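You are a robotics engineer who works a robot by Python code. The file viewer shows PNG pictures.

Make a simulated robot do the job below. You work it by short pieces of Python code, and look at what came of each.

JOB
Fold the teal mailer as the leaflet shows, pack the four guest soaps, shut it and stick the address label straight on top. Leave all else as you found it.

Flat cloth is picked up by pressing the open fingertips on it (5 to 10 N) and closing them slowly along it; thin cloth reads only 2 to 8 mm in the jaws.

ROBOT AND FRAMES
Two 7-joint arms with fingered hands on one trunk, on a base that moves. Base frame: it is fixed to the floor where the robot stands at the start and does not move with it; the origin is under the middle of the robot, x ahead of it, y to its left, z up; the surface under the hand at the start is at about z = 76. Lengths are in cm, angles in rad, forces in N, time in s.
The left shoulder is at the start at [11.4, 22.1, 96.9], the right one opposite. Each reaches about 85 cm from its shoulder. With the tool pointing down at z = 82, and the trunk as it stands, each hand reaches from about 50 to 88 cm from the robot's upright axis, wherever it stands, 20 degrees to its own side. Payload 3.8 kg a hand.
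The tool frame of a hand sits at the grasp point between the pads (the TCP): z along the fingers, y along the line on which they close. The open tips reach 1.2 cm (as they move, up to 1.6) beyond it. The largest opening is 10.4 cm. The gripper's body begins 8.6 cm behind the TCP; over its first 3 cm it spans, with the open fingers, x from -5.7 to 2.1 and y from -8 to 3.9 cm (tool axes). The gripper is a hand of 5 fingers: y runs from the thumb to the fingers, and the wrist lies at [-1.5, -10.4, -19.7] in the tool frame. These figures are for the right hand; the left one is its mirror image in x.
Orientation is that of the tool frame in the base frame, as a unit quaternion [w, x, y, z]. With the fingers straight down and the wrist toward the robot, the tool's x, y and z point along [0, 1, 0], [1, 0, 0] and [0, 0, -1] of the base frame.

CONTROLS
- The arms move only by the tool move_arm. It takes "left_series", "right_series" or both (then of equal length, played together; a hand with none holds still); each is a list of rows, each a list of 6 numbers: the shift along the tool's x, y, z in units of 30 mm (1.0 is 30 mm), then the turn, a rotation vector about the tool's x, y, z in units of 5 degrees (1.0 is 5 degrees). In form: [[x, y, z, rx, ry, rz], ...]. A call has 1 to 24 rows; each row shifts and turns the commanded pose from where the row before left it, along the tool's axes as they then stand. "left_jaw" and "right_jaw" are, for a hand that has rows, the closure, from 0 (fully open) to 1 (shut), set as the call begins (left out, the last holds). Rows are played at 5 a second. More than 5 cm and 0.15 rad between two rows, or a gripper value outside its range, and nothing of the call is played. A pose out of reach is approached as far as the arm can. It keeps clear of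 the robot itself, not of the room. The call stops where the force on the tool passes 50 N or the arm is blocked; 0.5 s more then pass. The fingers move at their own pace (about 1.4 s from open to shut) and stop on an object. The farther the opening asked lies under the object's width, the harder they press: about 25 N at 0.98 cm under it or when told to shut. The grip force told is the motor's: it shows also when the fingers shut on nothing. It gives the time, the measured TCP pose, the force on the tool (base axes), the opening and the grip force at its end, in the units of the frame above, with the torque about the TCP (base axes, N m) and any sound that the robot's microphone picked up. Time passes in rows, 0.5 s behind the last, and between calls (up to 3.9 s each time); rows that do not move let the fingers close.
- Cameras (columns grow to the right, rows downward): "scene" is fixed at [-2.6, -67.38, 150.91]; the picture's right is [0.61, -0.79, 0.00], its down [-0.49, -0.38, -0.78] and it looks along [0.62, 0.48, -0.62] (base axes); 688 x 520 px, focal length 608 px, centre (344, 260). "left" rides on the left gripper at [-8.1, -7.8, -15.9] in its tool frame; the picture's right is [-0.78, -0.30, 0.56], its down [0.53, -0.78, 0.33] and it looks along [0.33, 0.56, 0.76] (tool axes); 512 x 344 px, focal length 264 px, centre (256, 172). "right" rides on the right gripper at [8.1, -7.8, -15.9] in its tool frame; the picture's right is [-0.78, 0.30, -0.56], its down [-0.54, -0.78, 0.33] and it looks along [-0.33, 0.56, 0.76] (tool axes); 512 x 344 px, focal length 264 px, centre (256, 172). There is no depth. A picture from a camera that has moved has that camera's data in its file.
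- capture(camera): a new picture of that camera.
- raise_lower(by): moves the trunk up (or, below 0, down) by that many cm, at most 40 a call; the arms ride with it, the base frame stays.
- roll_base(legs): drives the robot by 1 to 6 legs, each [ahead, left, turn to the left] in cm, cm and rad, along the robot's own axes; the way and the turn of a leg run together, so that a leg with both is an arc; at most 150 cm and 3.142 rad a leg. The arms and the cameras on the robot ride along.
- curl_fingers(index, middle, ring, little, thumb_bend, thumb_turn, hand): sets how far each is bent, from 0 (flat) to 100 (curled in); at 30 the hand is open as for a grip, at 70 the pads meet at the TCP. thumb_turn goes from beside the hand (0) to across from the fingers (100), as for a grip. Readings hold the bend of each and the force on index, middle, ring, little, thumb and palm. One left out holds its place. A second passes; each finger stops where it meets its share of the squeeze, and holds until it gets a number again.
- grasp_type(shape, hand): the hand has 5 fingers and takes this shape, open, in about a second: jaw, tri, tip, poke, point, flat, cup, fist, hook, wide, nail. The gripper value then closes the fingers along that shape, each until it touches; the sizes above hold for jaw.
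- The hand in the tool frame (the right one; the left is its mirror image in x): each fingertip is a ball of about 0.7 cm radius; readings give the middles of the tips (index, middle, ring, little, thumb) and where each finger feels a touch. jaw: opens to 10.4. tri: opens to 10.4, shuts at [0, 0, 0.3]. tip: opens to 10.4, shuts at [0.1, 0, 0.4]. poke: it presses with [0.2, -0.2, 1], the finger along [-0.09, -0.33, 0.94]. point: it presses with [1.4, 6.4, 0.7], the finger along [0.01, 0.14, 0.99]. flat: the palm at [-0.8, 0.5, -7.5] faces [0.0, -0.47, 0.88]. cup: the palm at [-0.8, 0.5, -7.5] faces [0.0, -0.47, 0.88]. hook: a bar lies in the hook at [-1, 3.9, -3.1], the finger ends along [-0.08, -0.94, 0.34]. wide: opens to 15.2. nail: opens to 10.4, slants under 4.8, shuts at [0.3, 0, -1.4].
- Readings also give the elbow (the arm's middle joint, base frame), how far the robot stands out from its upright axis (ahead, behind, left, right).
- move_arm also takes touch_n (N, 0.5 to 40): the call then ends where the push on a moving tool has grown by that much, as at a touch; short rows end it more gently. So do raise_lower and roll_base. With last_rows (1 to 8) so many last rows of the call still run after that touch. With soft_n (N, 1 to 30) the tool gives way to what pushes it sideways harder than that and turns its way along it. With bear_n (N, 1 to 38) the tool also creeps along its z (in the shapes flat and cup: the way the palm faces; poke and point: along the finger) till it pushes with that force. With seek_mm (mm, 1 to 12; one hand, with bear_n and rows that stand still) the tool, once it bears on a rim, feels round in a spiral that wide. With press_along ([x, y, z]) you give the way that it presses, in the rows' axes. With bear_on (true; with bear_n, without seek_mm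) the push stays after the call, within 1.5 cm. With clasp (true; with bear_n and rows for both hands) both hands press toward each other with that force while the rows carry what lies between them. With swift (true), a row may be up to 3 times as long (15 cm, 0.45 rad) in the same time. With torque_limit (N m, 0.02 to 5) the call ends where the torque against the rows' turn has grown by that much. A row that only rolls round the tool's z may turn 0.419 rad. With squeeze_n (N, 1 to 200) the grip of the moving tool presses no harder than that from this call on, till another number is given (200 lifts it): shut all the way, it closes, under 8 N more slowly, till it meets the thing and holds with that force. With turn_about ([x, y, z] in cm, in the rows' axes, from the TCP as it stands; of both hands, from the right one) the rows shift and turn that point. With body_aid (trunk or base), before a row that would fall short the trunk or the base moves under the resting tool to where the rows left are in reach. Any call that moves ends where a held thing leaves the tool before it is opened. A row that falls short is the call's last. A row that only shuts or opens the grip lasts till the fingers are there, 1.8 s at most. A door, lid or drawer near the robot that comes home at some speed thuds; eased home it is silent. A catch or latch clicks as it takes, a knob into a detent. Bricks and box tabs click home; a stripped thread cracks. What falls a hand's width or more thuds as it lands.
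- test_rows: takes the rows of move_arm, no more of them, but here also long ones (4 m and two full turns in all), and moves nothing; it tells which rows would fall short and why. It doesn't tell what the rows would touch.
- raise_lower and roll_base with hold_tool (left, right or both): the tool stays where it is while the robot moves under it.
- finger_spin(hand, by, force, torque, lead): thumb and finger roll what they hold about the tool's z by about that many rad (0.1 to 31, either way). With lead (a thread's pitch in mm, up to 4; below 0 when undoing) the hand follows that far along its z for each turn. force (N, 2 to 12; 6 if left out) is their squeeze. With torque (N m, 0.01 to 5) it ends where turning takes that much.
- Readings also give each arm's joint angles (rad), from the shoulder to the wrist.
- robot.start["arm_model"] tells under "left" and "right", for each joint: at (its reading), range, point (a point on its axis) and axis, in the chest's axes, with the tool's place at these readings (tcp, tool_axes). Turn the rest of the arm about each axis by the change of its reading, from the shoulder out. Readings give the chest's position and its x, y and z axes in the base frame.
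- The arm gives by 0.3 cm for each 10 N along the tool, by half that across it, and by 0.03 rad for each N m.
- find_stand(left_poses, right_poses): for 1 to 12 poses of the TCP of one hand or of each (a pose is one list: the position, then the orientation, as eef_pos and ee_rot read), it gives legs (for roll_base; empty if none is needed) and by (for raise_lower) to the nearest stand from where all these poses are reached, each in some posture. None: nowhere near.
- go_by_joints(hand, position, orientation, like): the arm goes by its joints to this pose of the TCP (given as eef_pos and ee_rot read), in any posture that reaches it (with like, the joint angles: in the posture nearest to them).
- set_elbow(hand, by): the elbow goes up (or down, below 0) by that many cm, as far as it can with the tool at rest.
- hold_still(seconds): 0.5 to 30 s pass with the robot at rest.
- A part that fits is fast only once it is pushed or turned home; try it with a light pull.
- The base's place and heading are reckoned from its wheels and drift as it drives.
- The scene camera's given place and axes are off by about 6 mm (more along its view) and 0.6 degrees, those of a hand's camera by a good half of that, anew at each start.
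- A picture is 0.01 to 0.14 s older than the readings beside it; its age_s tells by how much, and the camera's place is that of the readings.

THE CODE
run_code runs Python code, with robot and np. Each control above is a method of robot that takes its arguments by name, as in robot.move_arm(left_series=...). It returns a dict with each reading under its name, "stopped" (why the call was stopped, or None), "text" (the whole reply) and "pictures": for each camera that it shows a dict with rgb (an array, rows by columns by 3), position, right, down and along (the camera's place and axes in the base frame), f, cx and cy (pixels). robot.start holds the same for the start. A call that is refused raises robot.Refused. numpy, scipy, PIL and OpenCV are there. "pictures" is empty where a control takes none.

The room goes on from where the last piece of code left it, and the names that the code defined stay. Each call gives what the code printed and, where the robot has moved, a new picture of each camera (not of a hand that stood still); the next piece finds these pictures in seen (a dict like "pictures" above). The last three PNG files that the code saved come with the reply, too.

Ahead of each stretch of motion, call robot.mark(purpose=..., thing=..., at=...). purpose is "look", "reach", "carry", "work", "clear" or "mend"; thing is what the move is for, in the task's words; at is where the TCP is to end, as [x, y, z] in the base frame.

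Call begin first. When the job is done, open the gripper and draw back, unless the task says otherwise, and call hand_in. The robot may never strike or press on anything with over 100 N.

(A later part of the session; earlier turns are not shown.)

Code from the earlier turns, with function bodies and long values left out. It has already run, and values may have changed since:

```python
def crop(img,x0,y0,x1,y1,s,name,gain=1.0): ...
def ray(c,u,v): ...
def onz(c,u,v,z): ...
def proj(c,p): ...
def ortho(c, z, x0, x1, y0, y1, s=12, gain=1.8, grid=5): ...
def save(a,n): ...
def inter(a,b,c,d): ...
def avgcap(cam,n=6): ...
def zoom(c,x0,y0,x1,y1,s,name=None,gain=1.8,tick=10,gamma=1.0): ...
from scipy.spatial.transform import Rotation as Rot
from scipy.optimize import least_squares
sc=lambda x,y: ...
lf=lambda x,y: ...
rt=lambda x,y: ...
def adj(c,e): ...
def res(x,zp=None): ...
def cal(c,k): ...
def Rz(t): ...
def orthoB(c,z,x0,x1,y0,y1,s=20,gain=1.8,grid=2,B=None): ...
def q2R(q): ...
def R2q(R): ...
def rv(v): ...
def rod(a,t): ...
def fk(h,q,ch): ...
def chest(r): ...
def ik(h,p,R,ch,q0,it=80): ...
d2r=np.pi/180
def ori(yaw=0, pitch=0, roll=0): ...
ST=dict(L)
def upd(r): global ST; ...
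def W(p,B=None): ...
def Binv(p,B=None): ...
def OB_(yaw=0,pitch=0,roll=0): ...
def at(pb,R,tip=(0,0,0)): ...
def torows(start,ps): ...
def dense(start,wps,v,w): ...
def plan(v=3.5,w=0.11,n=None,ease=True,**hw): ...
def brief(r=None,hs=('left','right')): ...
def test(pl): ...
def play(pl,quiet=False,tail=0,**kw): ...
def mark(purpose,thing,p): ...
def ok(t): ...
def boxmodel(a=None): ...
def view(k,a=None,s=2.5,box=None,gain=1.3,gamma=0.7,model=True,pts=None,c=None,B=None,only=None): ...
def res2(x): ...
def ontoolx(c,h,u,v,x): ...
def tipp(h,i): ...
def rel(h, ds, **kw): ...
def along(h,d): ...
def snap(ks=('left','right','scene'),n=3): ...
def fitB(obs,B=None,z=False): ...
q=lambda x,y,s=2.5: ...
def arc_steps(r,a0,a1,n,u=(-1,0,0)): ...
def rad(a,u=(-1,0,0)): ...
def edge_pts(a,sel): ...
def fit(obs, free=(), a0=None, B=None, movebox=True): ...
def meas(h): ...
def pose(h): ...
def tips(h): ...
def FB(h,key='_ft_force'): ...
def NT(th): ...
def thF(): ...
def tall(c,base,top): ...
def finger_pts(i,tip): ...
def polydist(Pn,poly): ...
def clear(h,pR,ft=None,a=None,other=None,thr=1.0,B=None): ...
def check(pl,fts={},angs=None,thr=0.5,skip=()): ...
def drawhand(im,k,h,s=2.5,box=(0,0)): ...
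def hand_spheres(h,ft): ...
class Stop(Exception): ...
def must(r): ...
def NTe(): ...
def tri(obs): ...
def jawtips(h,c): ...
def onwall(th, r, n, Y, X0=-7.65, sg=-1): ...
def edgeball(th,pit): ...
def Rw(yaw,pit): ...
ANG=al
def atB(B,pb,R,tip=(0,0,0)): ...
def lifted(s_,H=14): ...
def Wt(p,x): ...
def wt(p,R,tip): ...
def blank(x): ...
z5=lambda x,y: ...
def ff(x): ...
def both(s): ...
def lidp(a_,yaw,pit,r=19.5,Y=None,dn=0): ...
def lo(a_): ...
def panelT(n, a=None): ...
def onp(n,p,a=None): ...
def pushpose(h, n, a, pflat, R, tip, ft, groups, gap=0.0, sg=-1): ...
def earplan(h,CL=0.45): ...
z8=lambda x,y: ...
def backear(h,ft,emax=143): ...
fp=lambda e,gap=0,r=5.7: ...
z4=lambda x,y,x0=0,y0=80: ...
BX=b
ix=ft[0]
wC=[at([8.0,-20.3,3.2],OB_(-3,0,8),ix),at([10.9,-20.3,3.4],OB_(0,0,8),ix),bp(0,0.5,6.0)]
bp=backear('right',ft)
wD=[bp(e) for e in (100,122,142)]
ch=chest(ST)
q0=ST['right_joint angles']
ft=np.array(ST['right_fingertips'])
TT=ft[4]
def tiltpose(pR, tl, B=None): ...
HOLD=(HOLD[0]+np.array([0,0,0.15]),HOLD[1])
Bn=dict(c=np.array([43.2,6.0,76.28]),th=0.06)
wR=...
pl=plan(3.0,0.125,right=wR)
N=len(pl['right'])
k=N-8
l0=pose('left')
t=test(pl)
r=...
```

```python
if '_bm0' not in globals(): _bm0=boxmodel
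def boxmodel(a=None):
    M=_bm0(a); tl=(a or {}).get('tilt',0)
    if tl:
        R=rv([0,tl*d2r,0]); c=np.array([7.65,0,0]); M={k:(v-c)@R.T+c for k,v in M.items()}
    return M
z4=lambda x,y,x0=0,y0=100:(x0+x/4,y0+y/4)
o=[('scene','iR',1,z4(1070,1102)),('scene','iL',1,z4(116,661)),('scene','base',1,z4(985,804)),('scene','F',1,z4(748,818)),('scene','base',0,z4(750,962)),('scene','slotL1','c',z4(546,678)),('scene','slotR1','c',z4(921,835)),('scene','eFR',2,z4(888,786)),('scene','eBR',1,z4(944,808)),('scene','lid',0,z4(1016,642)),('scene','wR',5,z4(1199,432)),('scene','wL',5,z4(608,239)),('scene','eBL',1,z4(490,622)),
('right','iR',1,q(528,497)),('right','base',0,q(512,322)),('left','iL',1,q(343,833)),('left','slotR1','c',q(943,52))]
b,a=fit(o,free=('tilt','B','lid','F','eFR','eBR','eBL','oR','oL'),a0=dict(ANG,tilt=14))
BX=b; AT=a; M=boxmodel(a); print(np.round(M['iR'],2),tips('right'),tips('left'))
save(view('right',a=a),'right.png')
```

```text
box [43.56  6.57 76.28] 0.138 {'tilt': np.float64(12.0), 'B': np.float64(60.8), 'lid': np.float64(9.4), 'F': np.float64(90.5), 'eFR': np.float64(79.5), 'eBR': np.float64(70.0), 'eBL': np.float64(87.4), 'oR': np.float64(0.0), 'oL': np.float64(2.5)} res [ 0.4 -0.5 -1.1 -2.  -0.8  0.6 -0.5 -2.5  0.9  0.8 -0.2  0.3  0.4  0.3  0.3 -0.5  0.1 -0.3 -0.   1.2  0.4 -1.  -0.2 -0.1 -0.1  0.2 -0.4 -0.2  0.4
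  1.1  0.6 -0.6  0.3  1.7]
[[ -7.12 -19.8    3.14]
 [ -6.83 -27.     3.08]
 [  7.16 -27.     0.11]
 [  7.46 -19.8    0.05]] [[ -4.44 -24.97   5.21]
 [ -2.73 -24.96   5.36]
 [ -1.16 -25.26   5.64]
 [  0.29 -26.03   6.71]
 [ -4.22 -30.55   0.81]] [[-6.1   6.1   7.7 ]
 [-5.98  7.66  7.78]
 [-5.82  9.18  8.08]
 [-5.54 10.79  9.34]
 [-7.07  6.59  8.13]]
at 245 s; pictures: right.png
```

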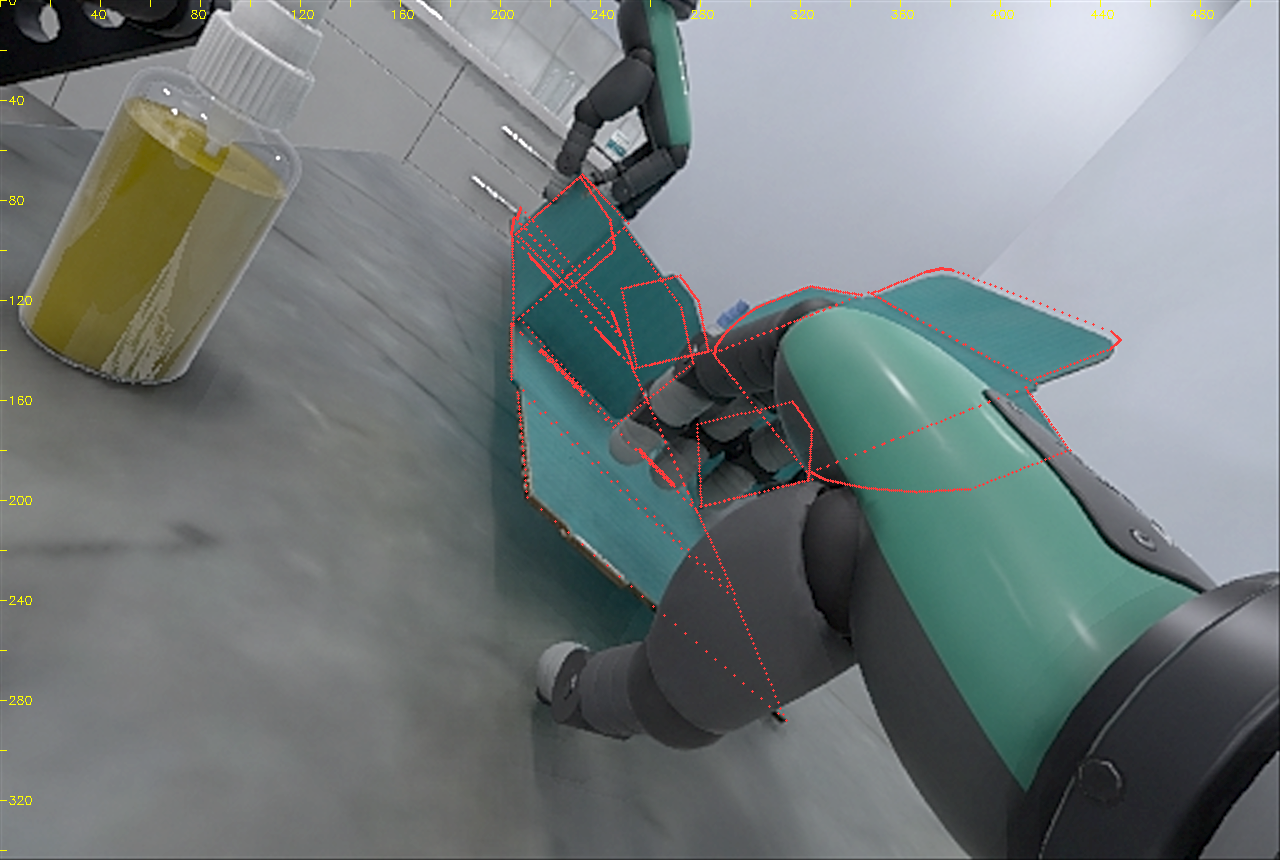

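```python
ANG.update(B=63,lid=9,F=88,eFR=78,eBR=70,eBL=82)
TT=tipp('right',4); XF=-1.8
def flap(al,ph,r,n,X,s=-1):
    # point at r along the inner panel, n to its outer side
    S='L' if s>0 else 'R'; return onp('i'+S,[X,s*(19.8+r),-n],{'o'+S:al,'s'+S:ph/2,'i'+S:ph/2})
wI=[at([XF-0.3,-28.3,0.85],OB_(88,38),TT),at([XF,-25.7,0.85],OB_(90,38),TT)]
mark('reach','right side flap',wI[-1][0]); must(play(plan(1.8,0.1,right=wI))); print(tips('right')[4],ST['right_finger forces'])
l0=pose('left'); l1=tiltpose(l0,-12.0); l1=(l1[0],OB_(-6.6,2))
print(Binv(l1[0]),np.round(Rot.from_matrix(l1[1]@l0[1].T).as_rotvec()/d2r,1))
pl=plan(1.0,0.06,left=[l1],right=[at(flap(7,5,5.7,0.95,XF),OB_(90,38),TT)])
mark('work','right side flap',pl['right'][-1][0]); must(play(pl))
r=upd(robot.move_arm(left_series=[[0]*6]*3,bear_n=22,bear_on=True)); brief(r)
snap(n=2); A=dict(ANG,oR=7,sR=2.5,iR=2.5); save(view('right',a=A),'right.png'); save(view('scene',s=4,box=(0,100,330,440),a=A),'z.png')
```

```text
t 246.7 stopped: None
  right B [ -1.73 -22.96   3.46] F [0.4, -1.4, -0.7] T [0.01, -0.01, 0.01] gap 5.98 ff [0.0, 0.0, 0.0, 0.0, 1.6, 0.0] q [0.67, 0.48, -0.63, 0.71, 2.05, -1.6, -2.0]
   ['left_touch: [[-0.48, 0.13, 0.35], [1.1, -0.03, 0.31], [2.7, -0.2, -0.01], -, [0.01, -0.19, 0.22]]', 'right_touch: [-, -, -, -, [0.04, -3.61, -1.68]]', "right joints allow a turn about the tool's z of: [1.396, -0.349]"]
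[ -1.66 -25.76   0.88] [0.0, 0.0, 0.0, 0.0, 1.6, 0.0]
[-7.91  6.6   5.1 ] [  1.5 -13.3   0.1]
t 248.8 stopped: None
  left B [-7.9   6.67  5.04] F [-1.8, 1.0, 0.6] T [-0.01, -0.03, -0.04] gap 0.02 ff [15.2, 5.5, 2.2, 0.3, 23.2, 0.0] q [0.04, 0.73, -0.79, 2.23, -0.1, -1.29, 1.07]
  right B [ -1.98 -22.94   3.89] F [1.7, -1.1, -0.3] T [0.02, 0.02, -0.01] gap 5.92 ff [0.0, 0.0, 0.1, 0.0, 1.0, 0.1] q [0.65, 0.52, -0.67, 0.78, 2.1, -1.57, -1.98]
   ['left_touch: [[-0.49, 0.24, 0.42], [1.08, -0.01, 0.27], [2.64, -0.27, -0.07], -, [0.02, -0.21, 0.19]]', 'right_touch: [-, -, -, -, [0.3, -3.6, -1.58]]', "left joints allow a turn about the tool's z of: [4.538, -1.396]", "right joints allow a turn about the tool's z of: [1.396, -0.524]"]
t 249.9 stopped: None
  left B [-7.7   6.37  4.16] F [-3.0, 4.2, 21.1] T [0.04, 0.01, -0.1] gap 0.02 ff [16.1, 6.0, 3.1, 0.8, 27.2, 0.1] q [0.04, 0.72, -0.8, 2.22, -0.13, -1.28, 1.07]
  right B [ -2.11 -22.93   3.87] F [1.3, -0.3, -0.4] T [0.03, 0.01, 0.0] gap 5.8 ff [0.0, 0.1, 0.0, 0.0, 1.1, 0.0] q [0.65, 0.52, -0.67, 0.77, 2.1, -1.57, -1.98]
   ['left_mean force: [-1.7, 3.12, 14.95]', 'left_still pressing with: 22', 'left_touch: [[-0.5, 0.2, 0.41], [1.14, -0.1, 0.24], [2.71, -0.23, 0.02], [4.17, -0.36, -1.23], [0.06, -0.15, 0.25]]', 'right_mean force: [0.62, -0.25, -0.67]', 'right_touch: [-, -, -, -, [0.41, -3.42, -1.71]]', "left joints allow a turn about the tool's z of: [4.538, -1.396]"]
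at 250 s; pictures: scene, right, left, right.png, z.png
```

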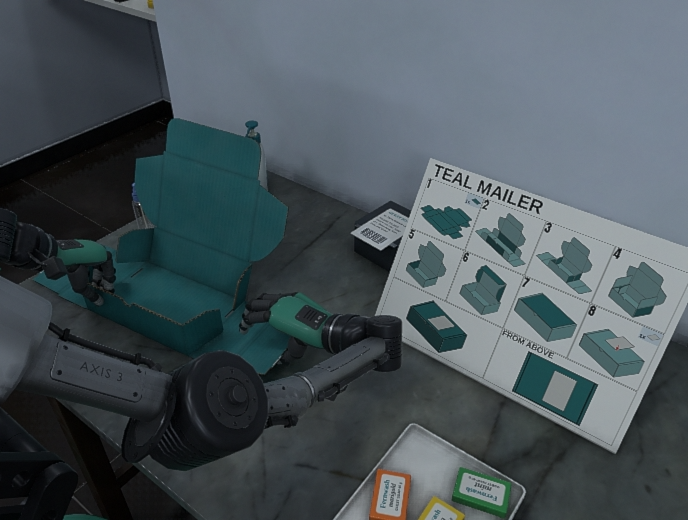

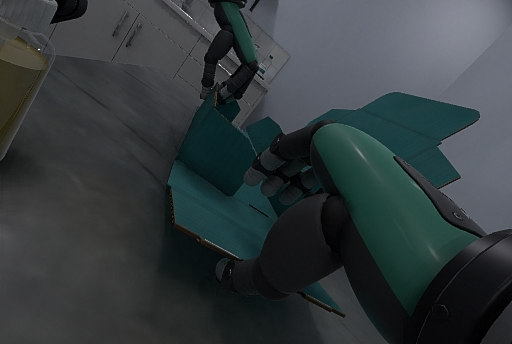

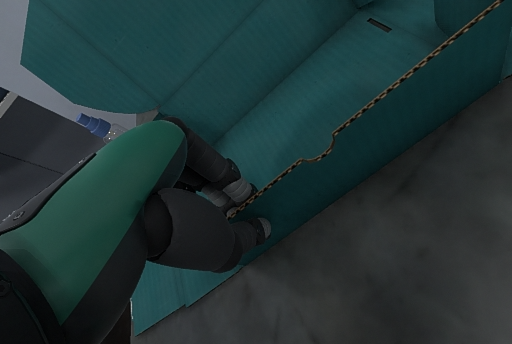

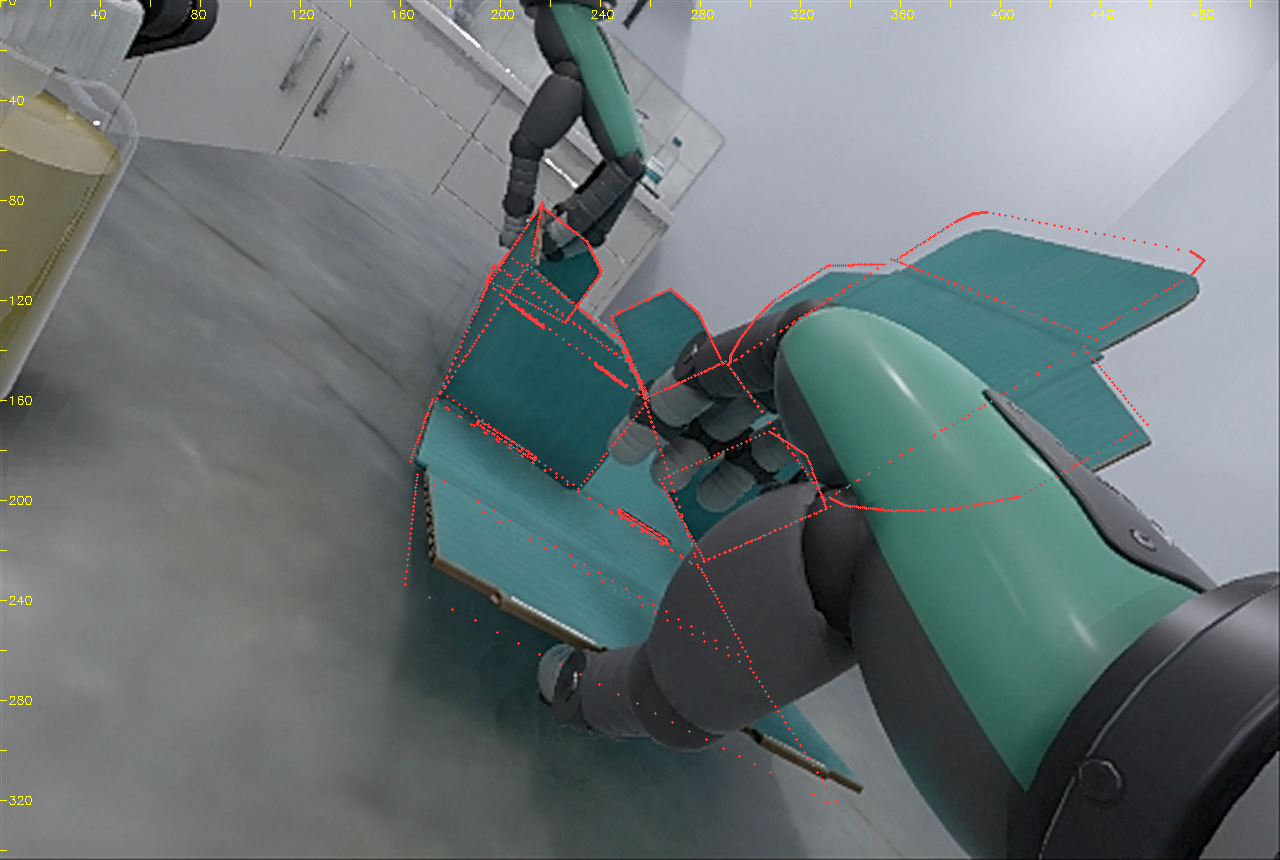

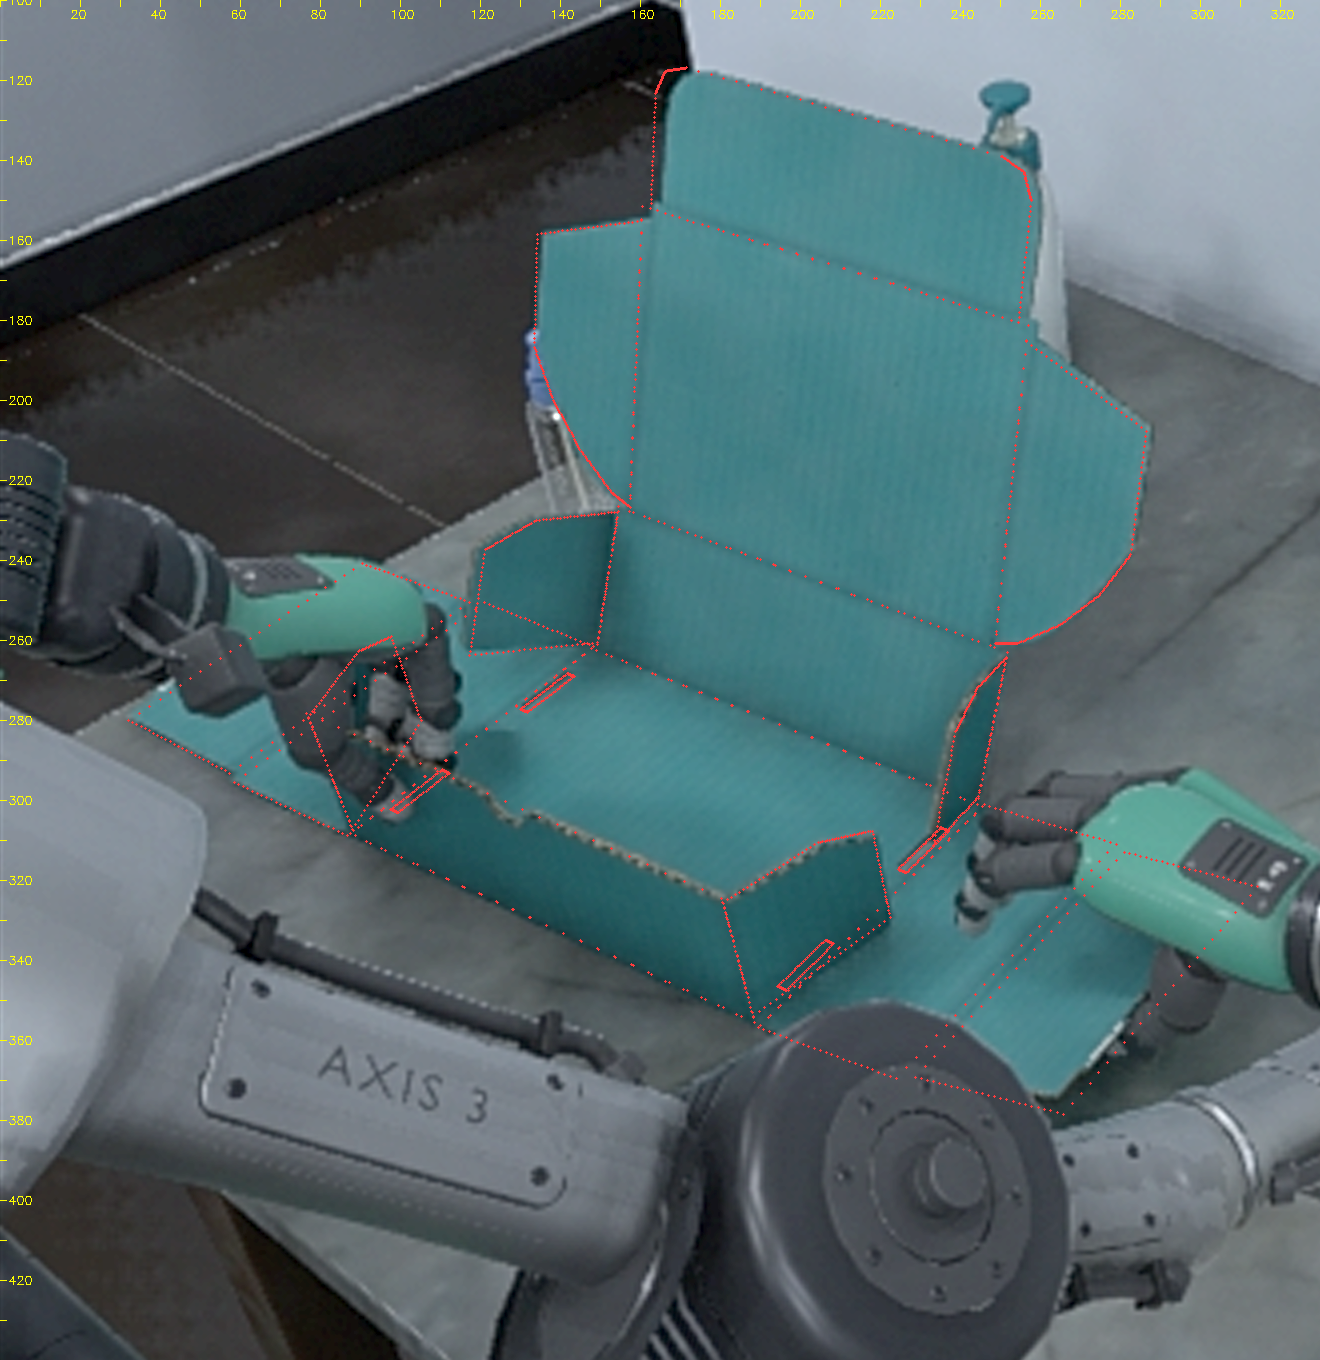

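```python
st=[(13,9,5.6),(22,13,5.5),(32,14,5.5),(42,14,5.5)]
wp=[at(flap(al,ph,r_,0.98,XF),OB_(90,38-(al-13)*0.1),TT) for al,ph,r_ in st]
pl=plan(2.0,0.1,right=wp); t=test(pl)
if ok(t):
    mark('work','right side wall',wp[-1][0]); r=play(pl); brief(None,('left',))
    snap(n=2); A=dict(ANG,oR=42,sR=7,iR=7); save(view('right',a=A),'right.png'); save(view('scene',s=4,box=(0,100,330,440),a=A),'z.png')
```

```text
test 6 rows: every row is in reach
right fingertips at the last pose, as now bent (base frame): [[43.5, -9.2, 89.7], [45.1, -8.9, 89.8], [46.7, -8.9, 90.1], [48.3, -9.3, 91.2], [44.9, -15.0, 85.7]]
t 252.3 stopped: None
  right B [ -1.73 -18.67  11.71] F [-0.3, -1.7, -0.2] T [-0.02, -0.01, -0.05] gap 5.76 ff [0.1, 0.0, 0.1, 0.1, 1.0, 0.1] q [0.59, 0.64, -0.63, 1.24, 2.08, -1.41, -1.65]
   ['left_still pressing with: 22', 'left_touch: [[-0.57, 0.17, 0.35], [1.04, -0.02, 0.3], [2.72, -0.28, 0.06], [4.16, -0.26, -1.2], [-0.08, -0.21, 0.22]]', 'right_touch: [-, -, -, -, [-0.01, -2.9, 0.46]]', "right joints allow a turn about the tool's z of: [1.047, -1.571]"]
t 252.3 stopped: None
  left B [-7.73  6.34  4.09] F [-3.3, 5.1, 21.9] T [0.04, 0.02, -0.09] gap 0.02 ff [16.5, 6.5, 2.9, 0.7, 28.1, 0.1] q [0.04, 0.72, -0.8, 2.22, -0.13, -1.28, 1.07]
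at 252 s; pictures: scene, right, right.png, z.png
```

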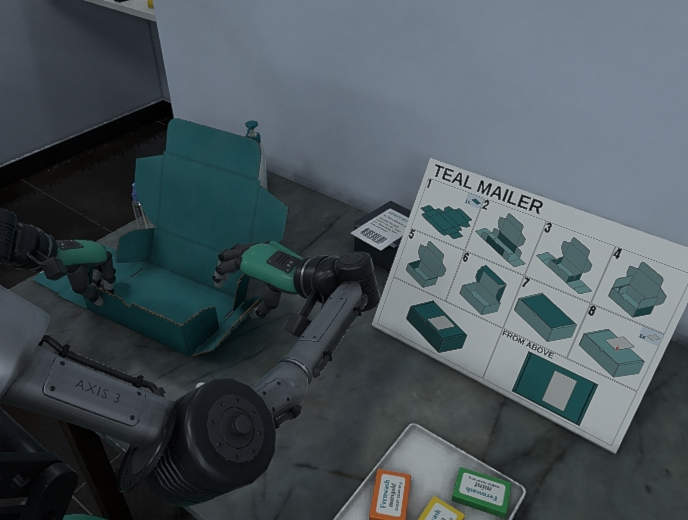

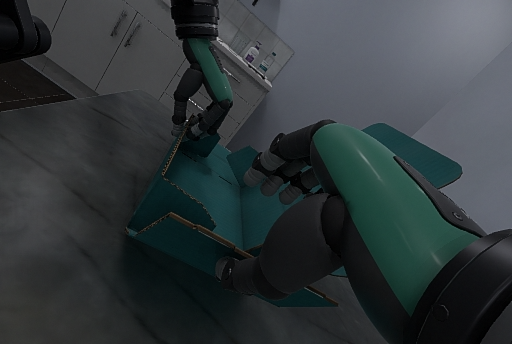

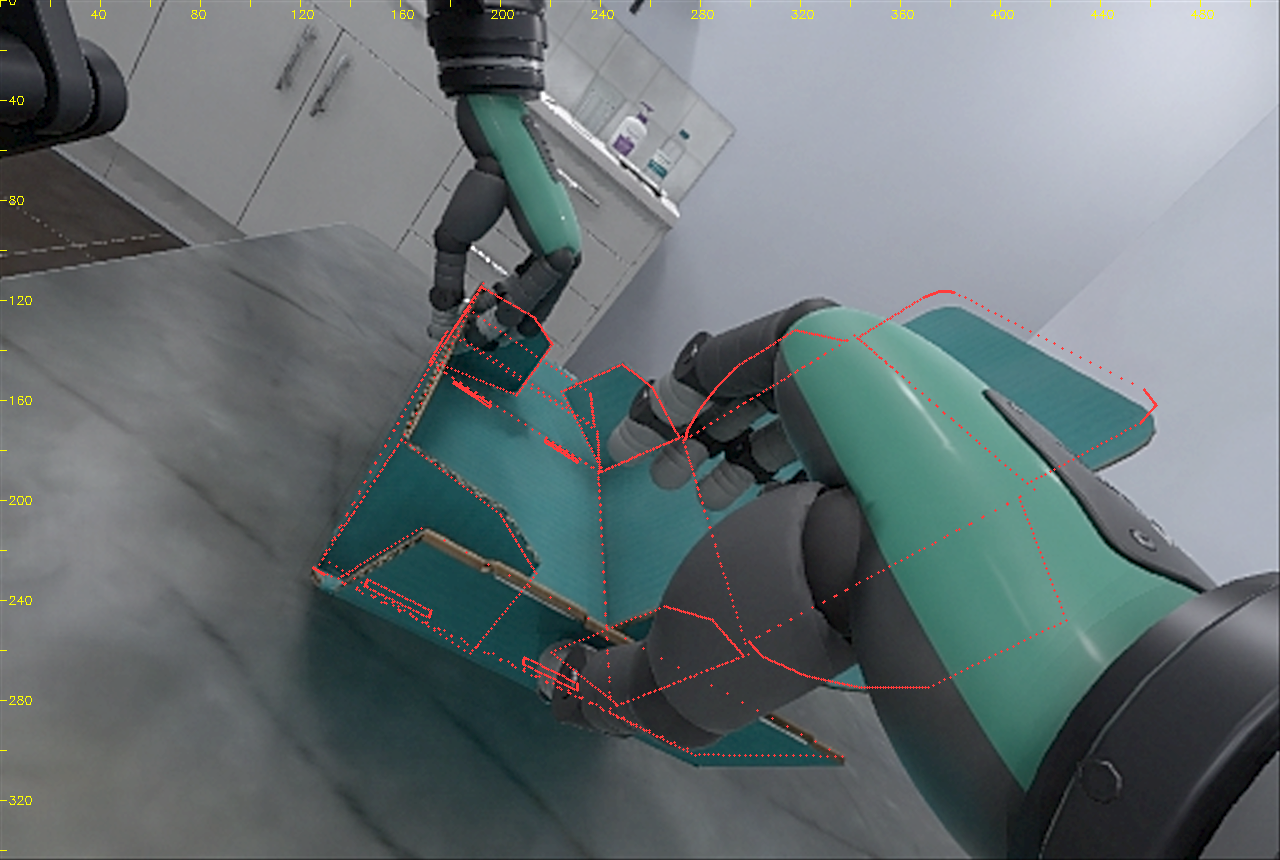

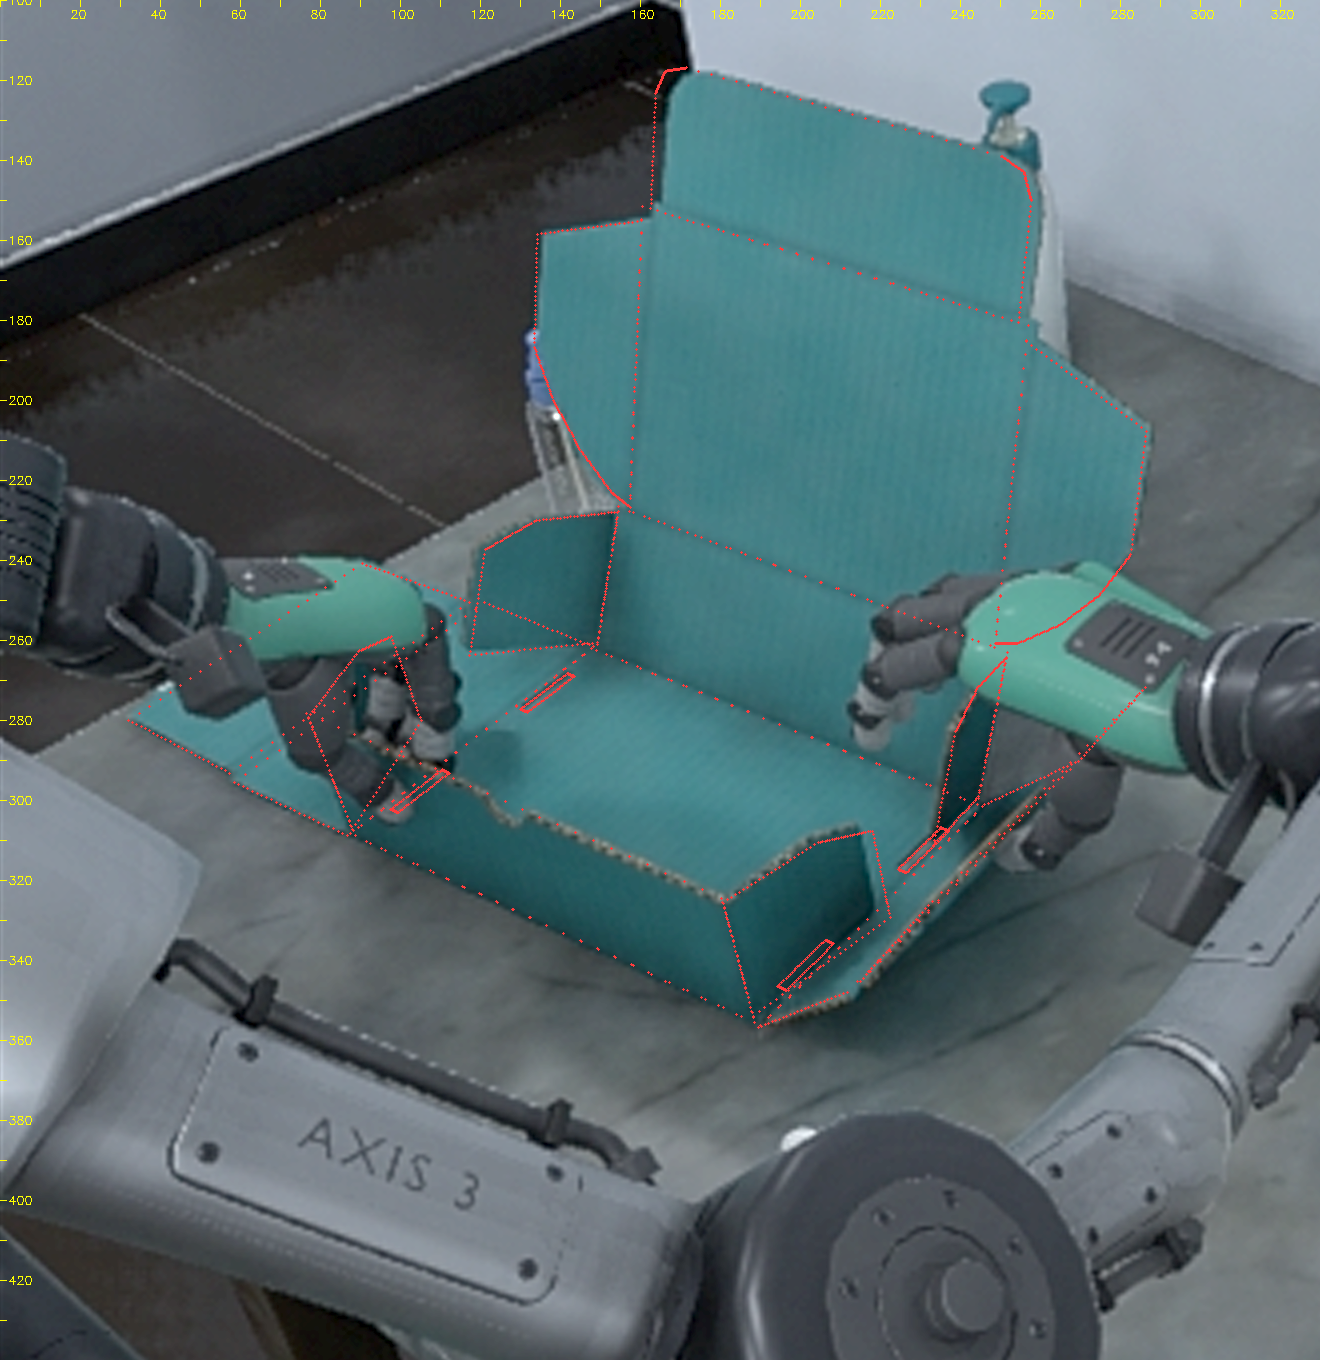

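```python
p0,R0=pose('right'); pb=Binv(p0)
pl=plan(1,0.06,n=7,ease=False,right=[at(pb+[0,0.25,0.2],OB_(90,20))])
mark('work','right side wall',pl['right'][-1][0]); r=play(pl,right_jaw=1.0,squeeze_n=22,tail=1); print(tips('right'))
tp=np.array(ST['right_fingertips']); PP=np.array([tp[4,0],(tp[4,1]+tp[0,1])/2,(tp[4,2]+tp[0,2])/2]); pp=Binv(meas('right')[0]+meas('right')[1]@PP); print(PP,pp)
snap(n=2); save(view('right',a=dict(ANG,oR=54,sR=7,iR=7)),'right.png')
s_=least_squares(lambda x:(flap(x[0],14,x[1],0.09,pp[0])-pp)[1:],[50,5.4]); print(s_.x); RP=s_.x[1]
ST1=[(64,20,-2),(77,32,-26),(87,48,-42),(81,68,-49),(69,86,-52),(60,98,-54)]
ft=np.array(ST['right_fingertips'])
for al,ph,pit in ST1:
    p=at(flap(al,ph,RP,0.09,pp[0]),OB_(90,pit),PP); print(al,ph,np.round(Binv(p[0]),1),clear('right',p,ft,dict(ANG,oR=al,sR=ph/2,iR=ph/2,eFR=88,eBR=80),(meas('left'),None),thr=1.2))
```

```text
t 254.4 stopped: None
  right B [ -1.64 -18.54  11.91] F [0.1, -0.4, -0.9] T [-0.04, -0.01, -0.01] gap 1.93 ff [0.1, 0.0, 0.1, 0.0, 0.9, 0.1] q [0.66, 0.71, -0.75, 1.43, 1.88, -1.31, -1.44]
   ['left_still pressing with: 22', 'left_touch: [[-0.41, 0.16, 0.41], [1.12, 0.05, 0.37], [2.64, -0.18, -0.01], [4.16, -0.22, -1.26], [0.0, -0.16, 0.16]]', 'right_touch: [-, -, -, -, [0.05, -3.02, -0.09]]', "right joints allow a turn about the tool's z of: [3.84, -1.92]"]
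[[ -2.19 -17.9   11.71]
 [ -0.56 -18.03  11.72]
 [  1.1  -17.44  12.28]
 [  2.71 -17.99  13.39]
 [ -1.64 -21.96  10.32]]
[ 0.02 -1.6   0.37] [ -1.65 -19.93  11.01]
[47.73  5.77]
64 20 [ -1.6 -14.3  13.3] {'f1t-iR': 1.1}
77 32 [ -1.6 -10.   12.9] {'f1t-iR': 1.1}
87 48 [-1.6 -6.5 11.3] {'f1t-iR': 1.1}
81 68 [-1.6 -6.4  9.9] {'f1t-iR': 1.1}
69 86 [-1.6 -7.7  8.9] {'f1t-iR': 1.1}
60 98 [-1.6 -8.7  8.1] {'f1t-iR': 1.1}
at 255 s; pictures: scene, right, right.png
```

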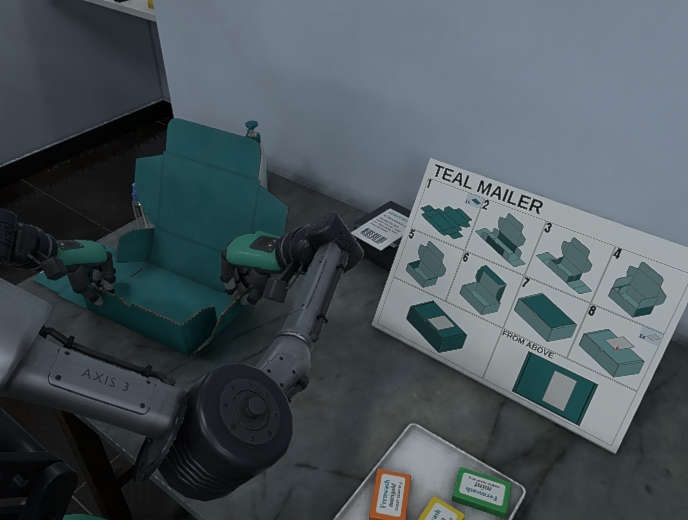

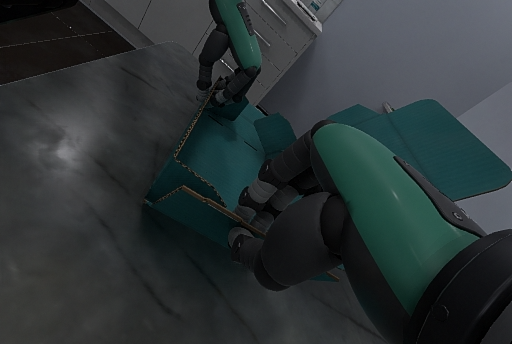

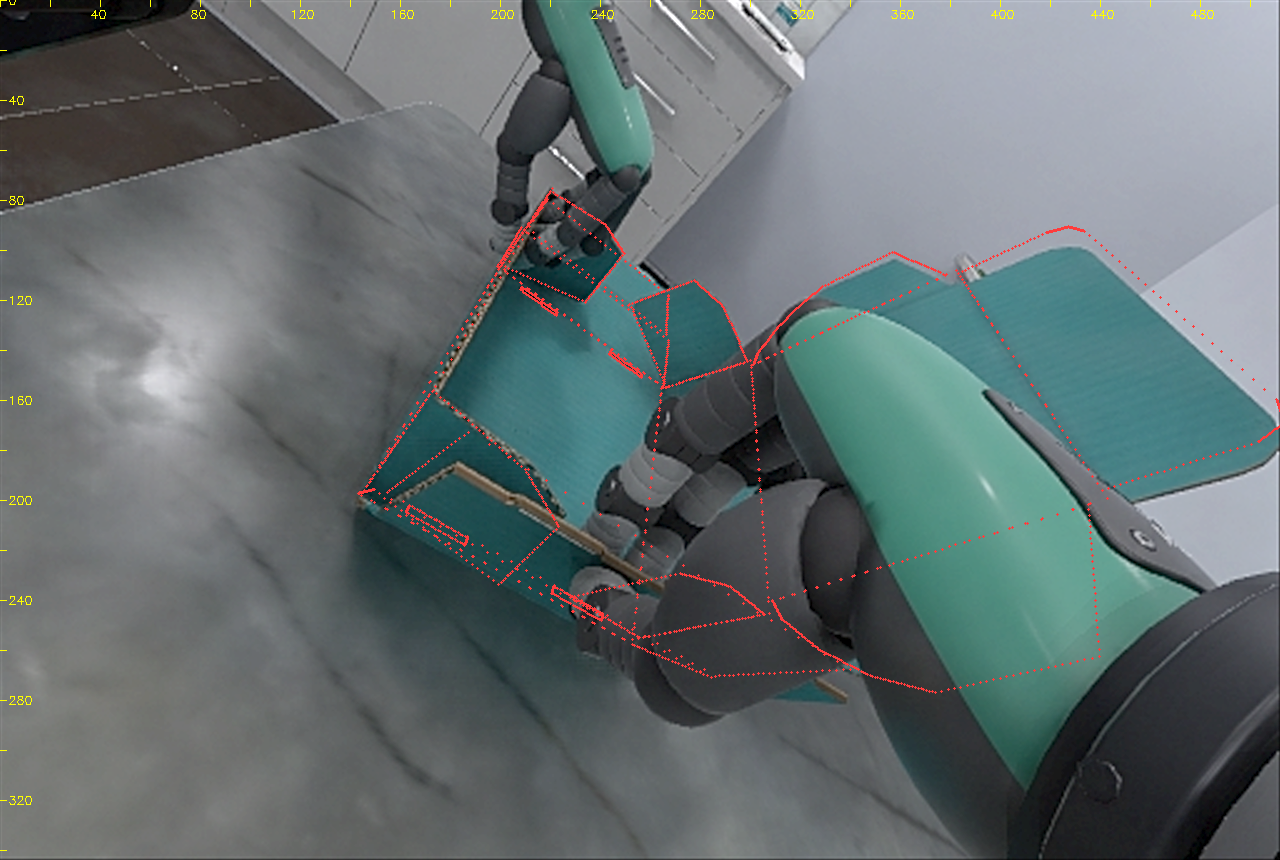

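```python
PP=np.array([0.02,-0.1,0.35]); pp=Binv(meas('right')[0]+meas('right')[1]@PP); d0=np.hypot(pp[1]+11.8,pp[2]); a0=np.arctan2(pp[2],-pp[1]-11.8)/d2r; print(d0,a0)
wp=[at([pp[0],-11.8-d0*np.cos(a_*d2r),d0*np.sin(a_*d2r)],OB_(90,pit),PP) for a_,pit in((a0+3,14),(a0+9,3))]
r=play(plan(1,0.07,n=6,right=wp),right_jaw=1.0,tail=1); print(tips('right'),ST['right_fingertips'])
snap(n=2); save(view('right',a=dict(ANG,oR=a0+2,sR=7,iR=7)),'right.png'); save(view('left',a=dict(ANG,oR=a0+2,sR=7,iR=7)),'left.png')
```

```text
13.359124849670147 59.80822129759471
t 256.4 stopped: None
  right B [ -1.67 -16.52  12.84] F [-0.1, 0.2, -1.4] T [0.08, 0.01, 0.02] gap 0.0 ff [11.9, 4.8, 0.1, 0.0, 17.0, 0.1] q [0.79, 0.7, -0.89, 1.6, 1.59, -1.29, -1.12]
   ['left_still pressing with: 22', 'left_touch: [[-0.46, 0.18, 0.37], [1.13, 0.05, 0.31], [2.76, -0.28, -0.04], [4.25, -0.37, -1.15], [-0.07, -0.21, 0.15]]', 'right_touch: [[0.66, -0.79, 0.21], [-1.01, -0.79, 0.38], -, -, [0.09, -1.13, 0.17]]', "right joints allow a turn about the tool's z of: [2.967, -2.269]"]
[[ -2.18 -16.9   12.59]
 [ -0.65 -16.79  12.52]
 [  1.03 -16.5   12.87]
 [  2.56 -16.46  14.03]
 [ -1.78 -18.15  12.54]] [[0.51, -0.39, 0.23], [-1.02, -0.29, 0.31], [-2.7, 0.03, -0.02], [-4.23, 0.13, -1.18], [0.11, -1.64, 0.21]]
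at 256 s; pictures: scene, right, right.png, left.png
```

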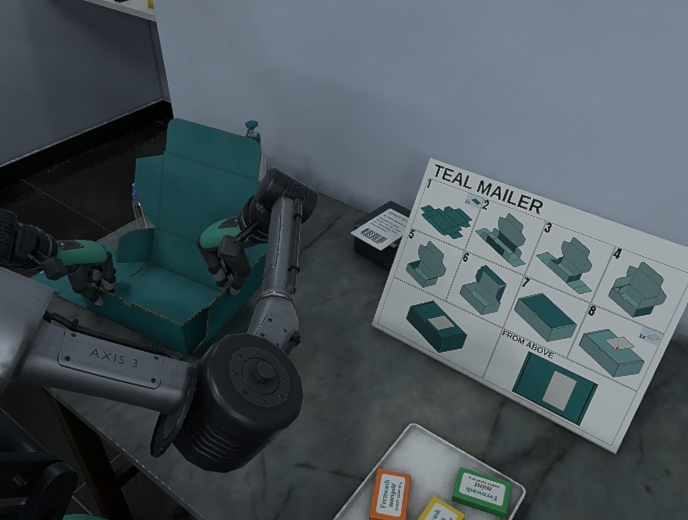

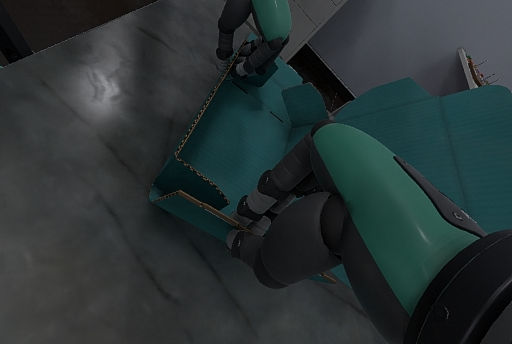

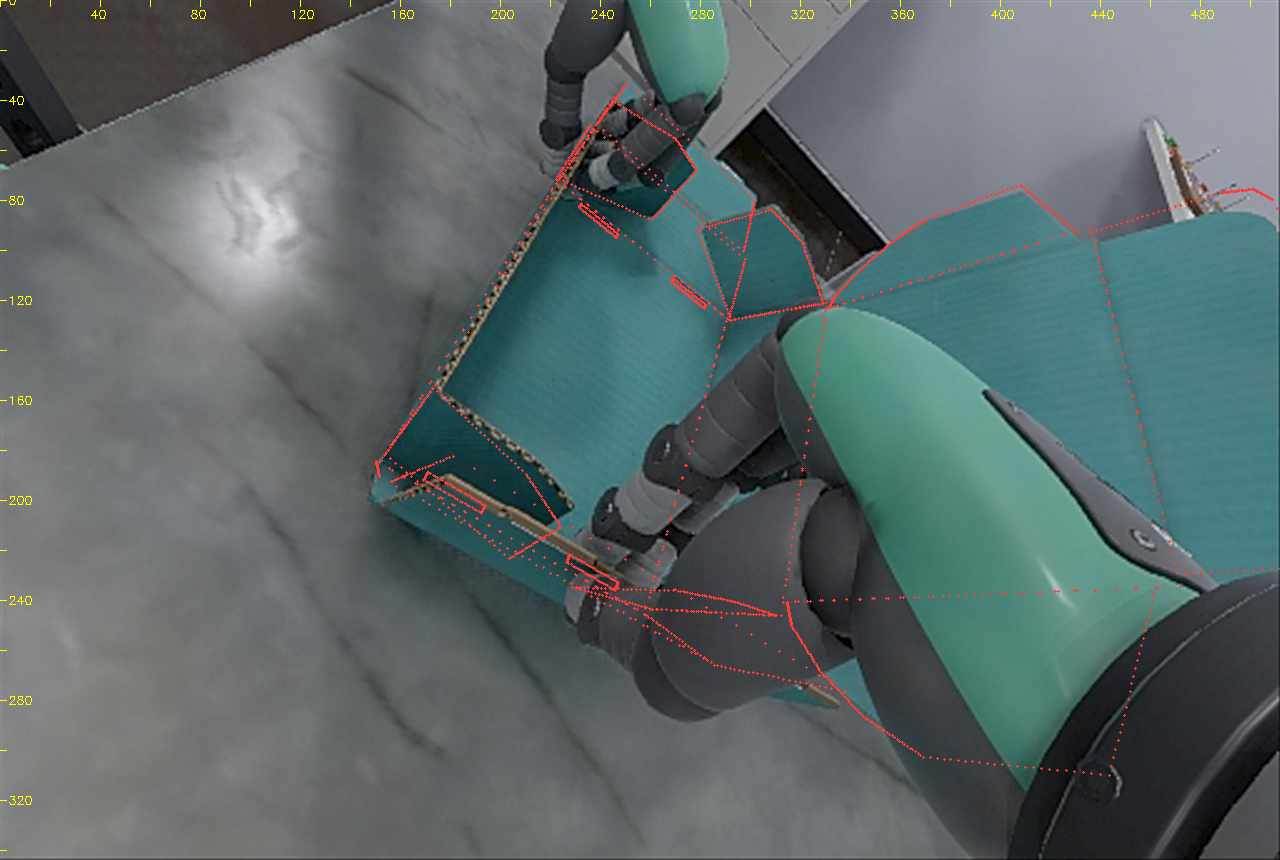

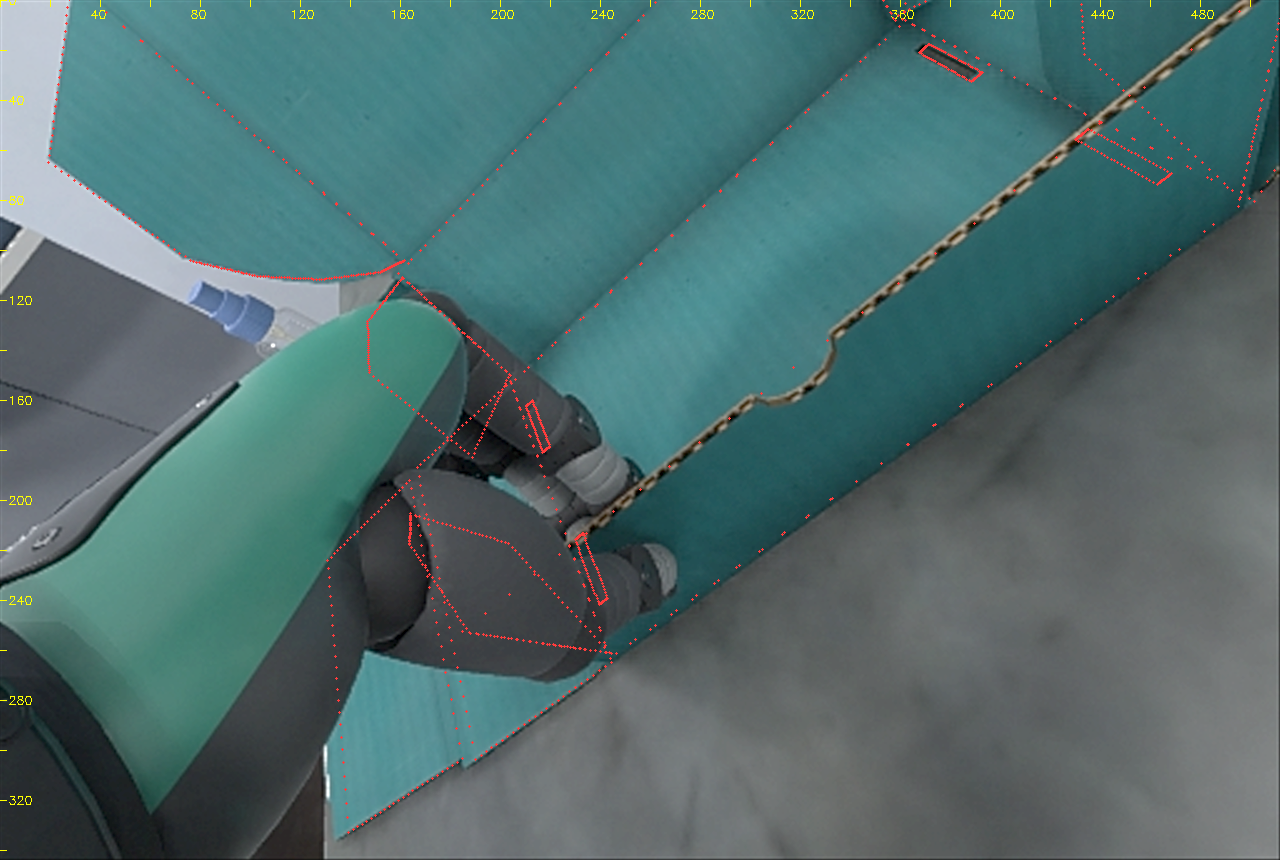

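```python
b,a=fit([('right','iR',1,q(447,477)),('right','iR',0,q(385,503)),('right','oR',1,q(371,497)),('right','iR',2,q(840,707))],free=('oR','sR','iR'),a0=dict(ANG,oR=58,sR=8,iR=8),movebox=False)
PP=np.array([0.1,-1.0,0.22]); pp=Binv(meas('right')[0]+meas('right')[1]@PP); ph0=a['sR']+a['iR']
s_=least_squares(lambda x:(flap(x[0],ph0,x[1],0.09,pp[0])-pp)[1:],[50,5.4]); print(pp,ph0,s_.x); RP=s_.x[1]; XP=pp[0]
ST1=[(66,24,-14),(77,35,-30),(87,50,-43)]
wp=[at(flap(al,ph,RP,0.09,XP),OB_(90,pit),PP) for al,ph,pit in ST1]
pl=plan(1.4,0.09,right=wp); t=test(pl)
if ok(t):
    r=play(pl); brief(None,('left',))
    snap(n=2); A=dict(ANG,oR=87,sR=25,iR=25,eFR=90,eBR=88); save(view('right',a=A),'right.png'); save(view('left',a=A),'left.png'); save(view('scene',s=4,box=(0,100,330,440),a=A),'z.png')
```

```text
box [43.56  6.57 76.28] 0.138 {'oR': np.float64(56.3), 'sR': np.float64(11.0), 'iR': np.float64(9.7)} res [-3.  -0.7 -2.7 -1.3 -1.5 -1.3 -1.8 -0.3]
[ -1.77 -17.51  12.56] 20.664457826458214 [56.58  5.99]
test 11 rows: every row is in reach
right fingertips at the last pose, as now bent (base frame): [[42.3, -0.8, 88.0], [43.9, -0.6, 87.8], [45.5, 0.1, 87.8], [46.8, 1.2, 88.6], [42.9, -1.6, 88.8]]
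t 259.1 stopped: None
  right B [-1.65 -6.66 11.54] F [0.1, 0.2, 3.6] T [-0.04, -0.02, -0.01] gap 0.0 ff [11.1, 4.3, 0.0, 0.0, 17.5, 0.1] q [1.13, 0.14, -1.38, 1.37, 1.01, -1.68, -0.54]
   ['left_still pressing with: 22', 'left_touch: [[-0.47, 0.19, 0.37], [1.06, 0.06, 0.3], [2.71, -0.22, 0.0], [4.16, -0.3, -1.17], [0.02, -0.24, 0.23]]', 'right_touch: [[0.6, -0.82, 0.17], [-1.04, -0.86, 0.25], -, -, [0.09, -1.14, 0.05]]', "right joints allow a turn about the tool's z of: [1.571, -1.047]"]
t 259.1 stopped: None
  left B [-7.67  6.43  4.23] F [-1.8, 3.9, 21.7] T [0.09, 0.05, -0.09] gap 0.02 ff [16.6, 6.6, 2.8, 0.7, 27.5, 0.0] q [0.04, 0.72, -0.8, 2.22, -0.13, -1.28, 1.07]
at 259 s; pictures: scene, right, right.png, left.png, z.png
```

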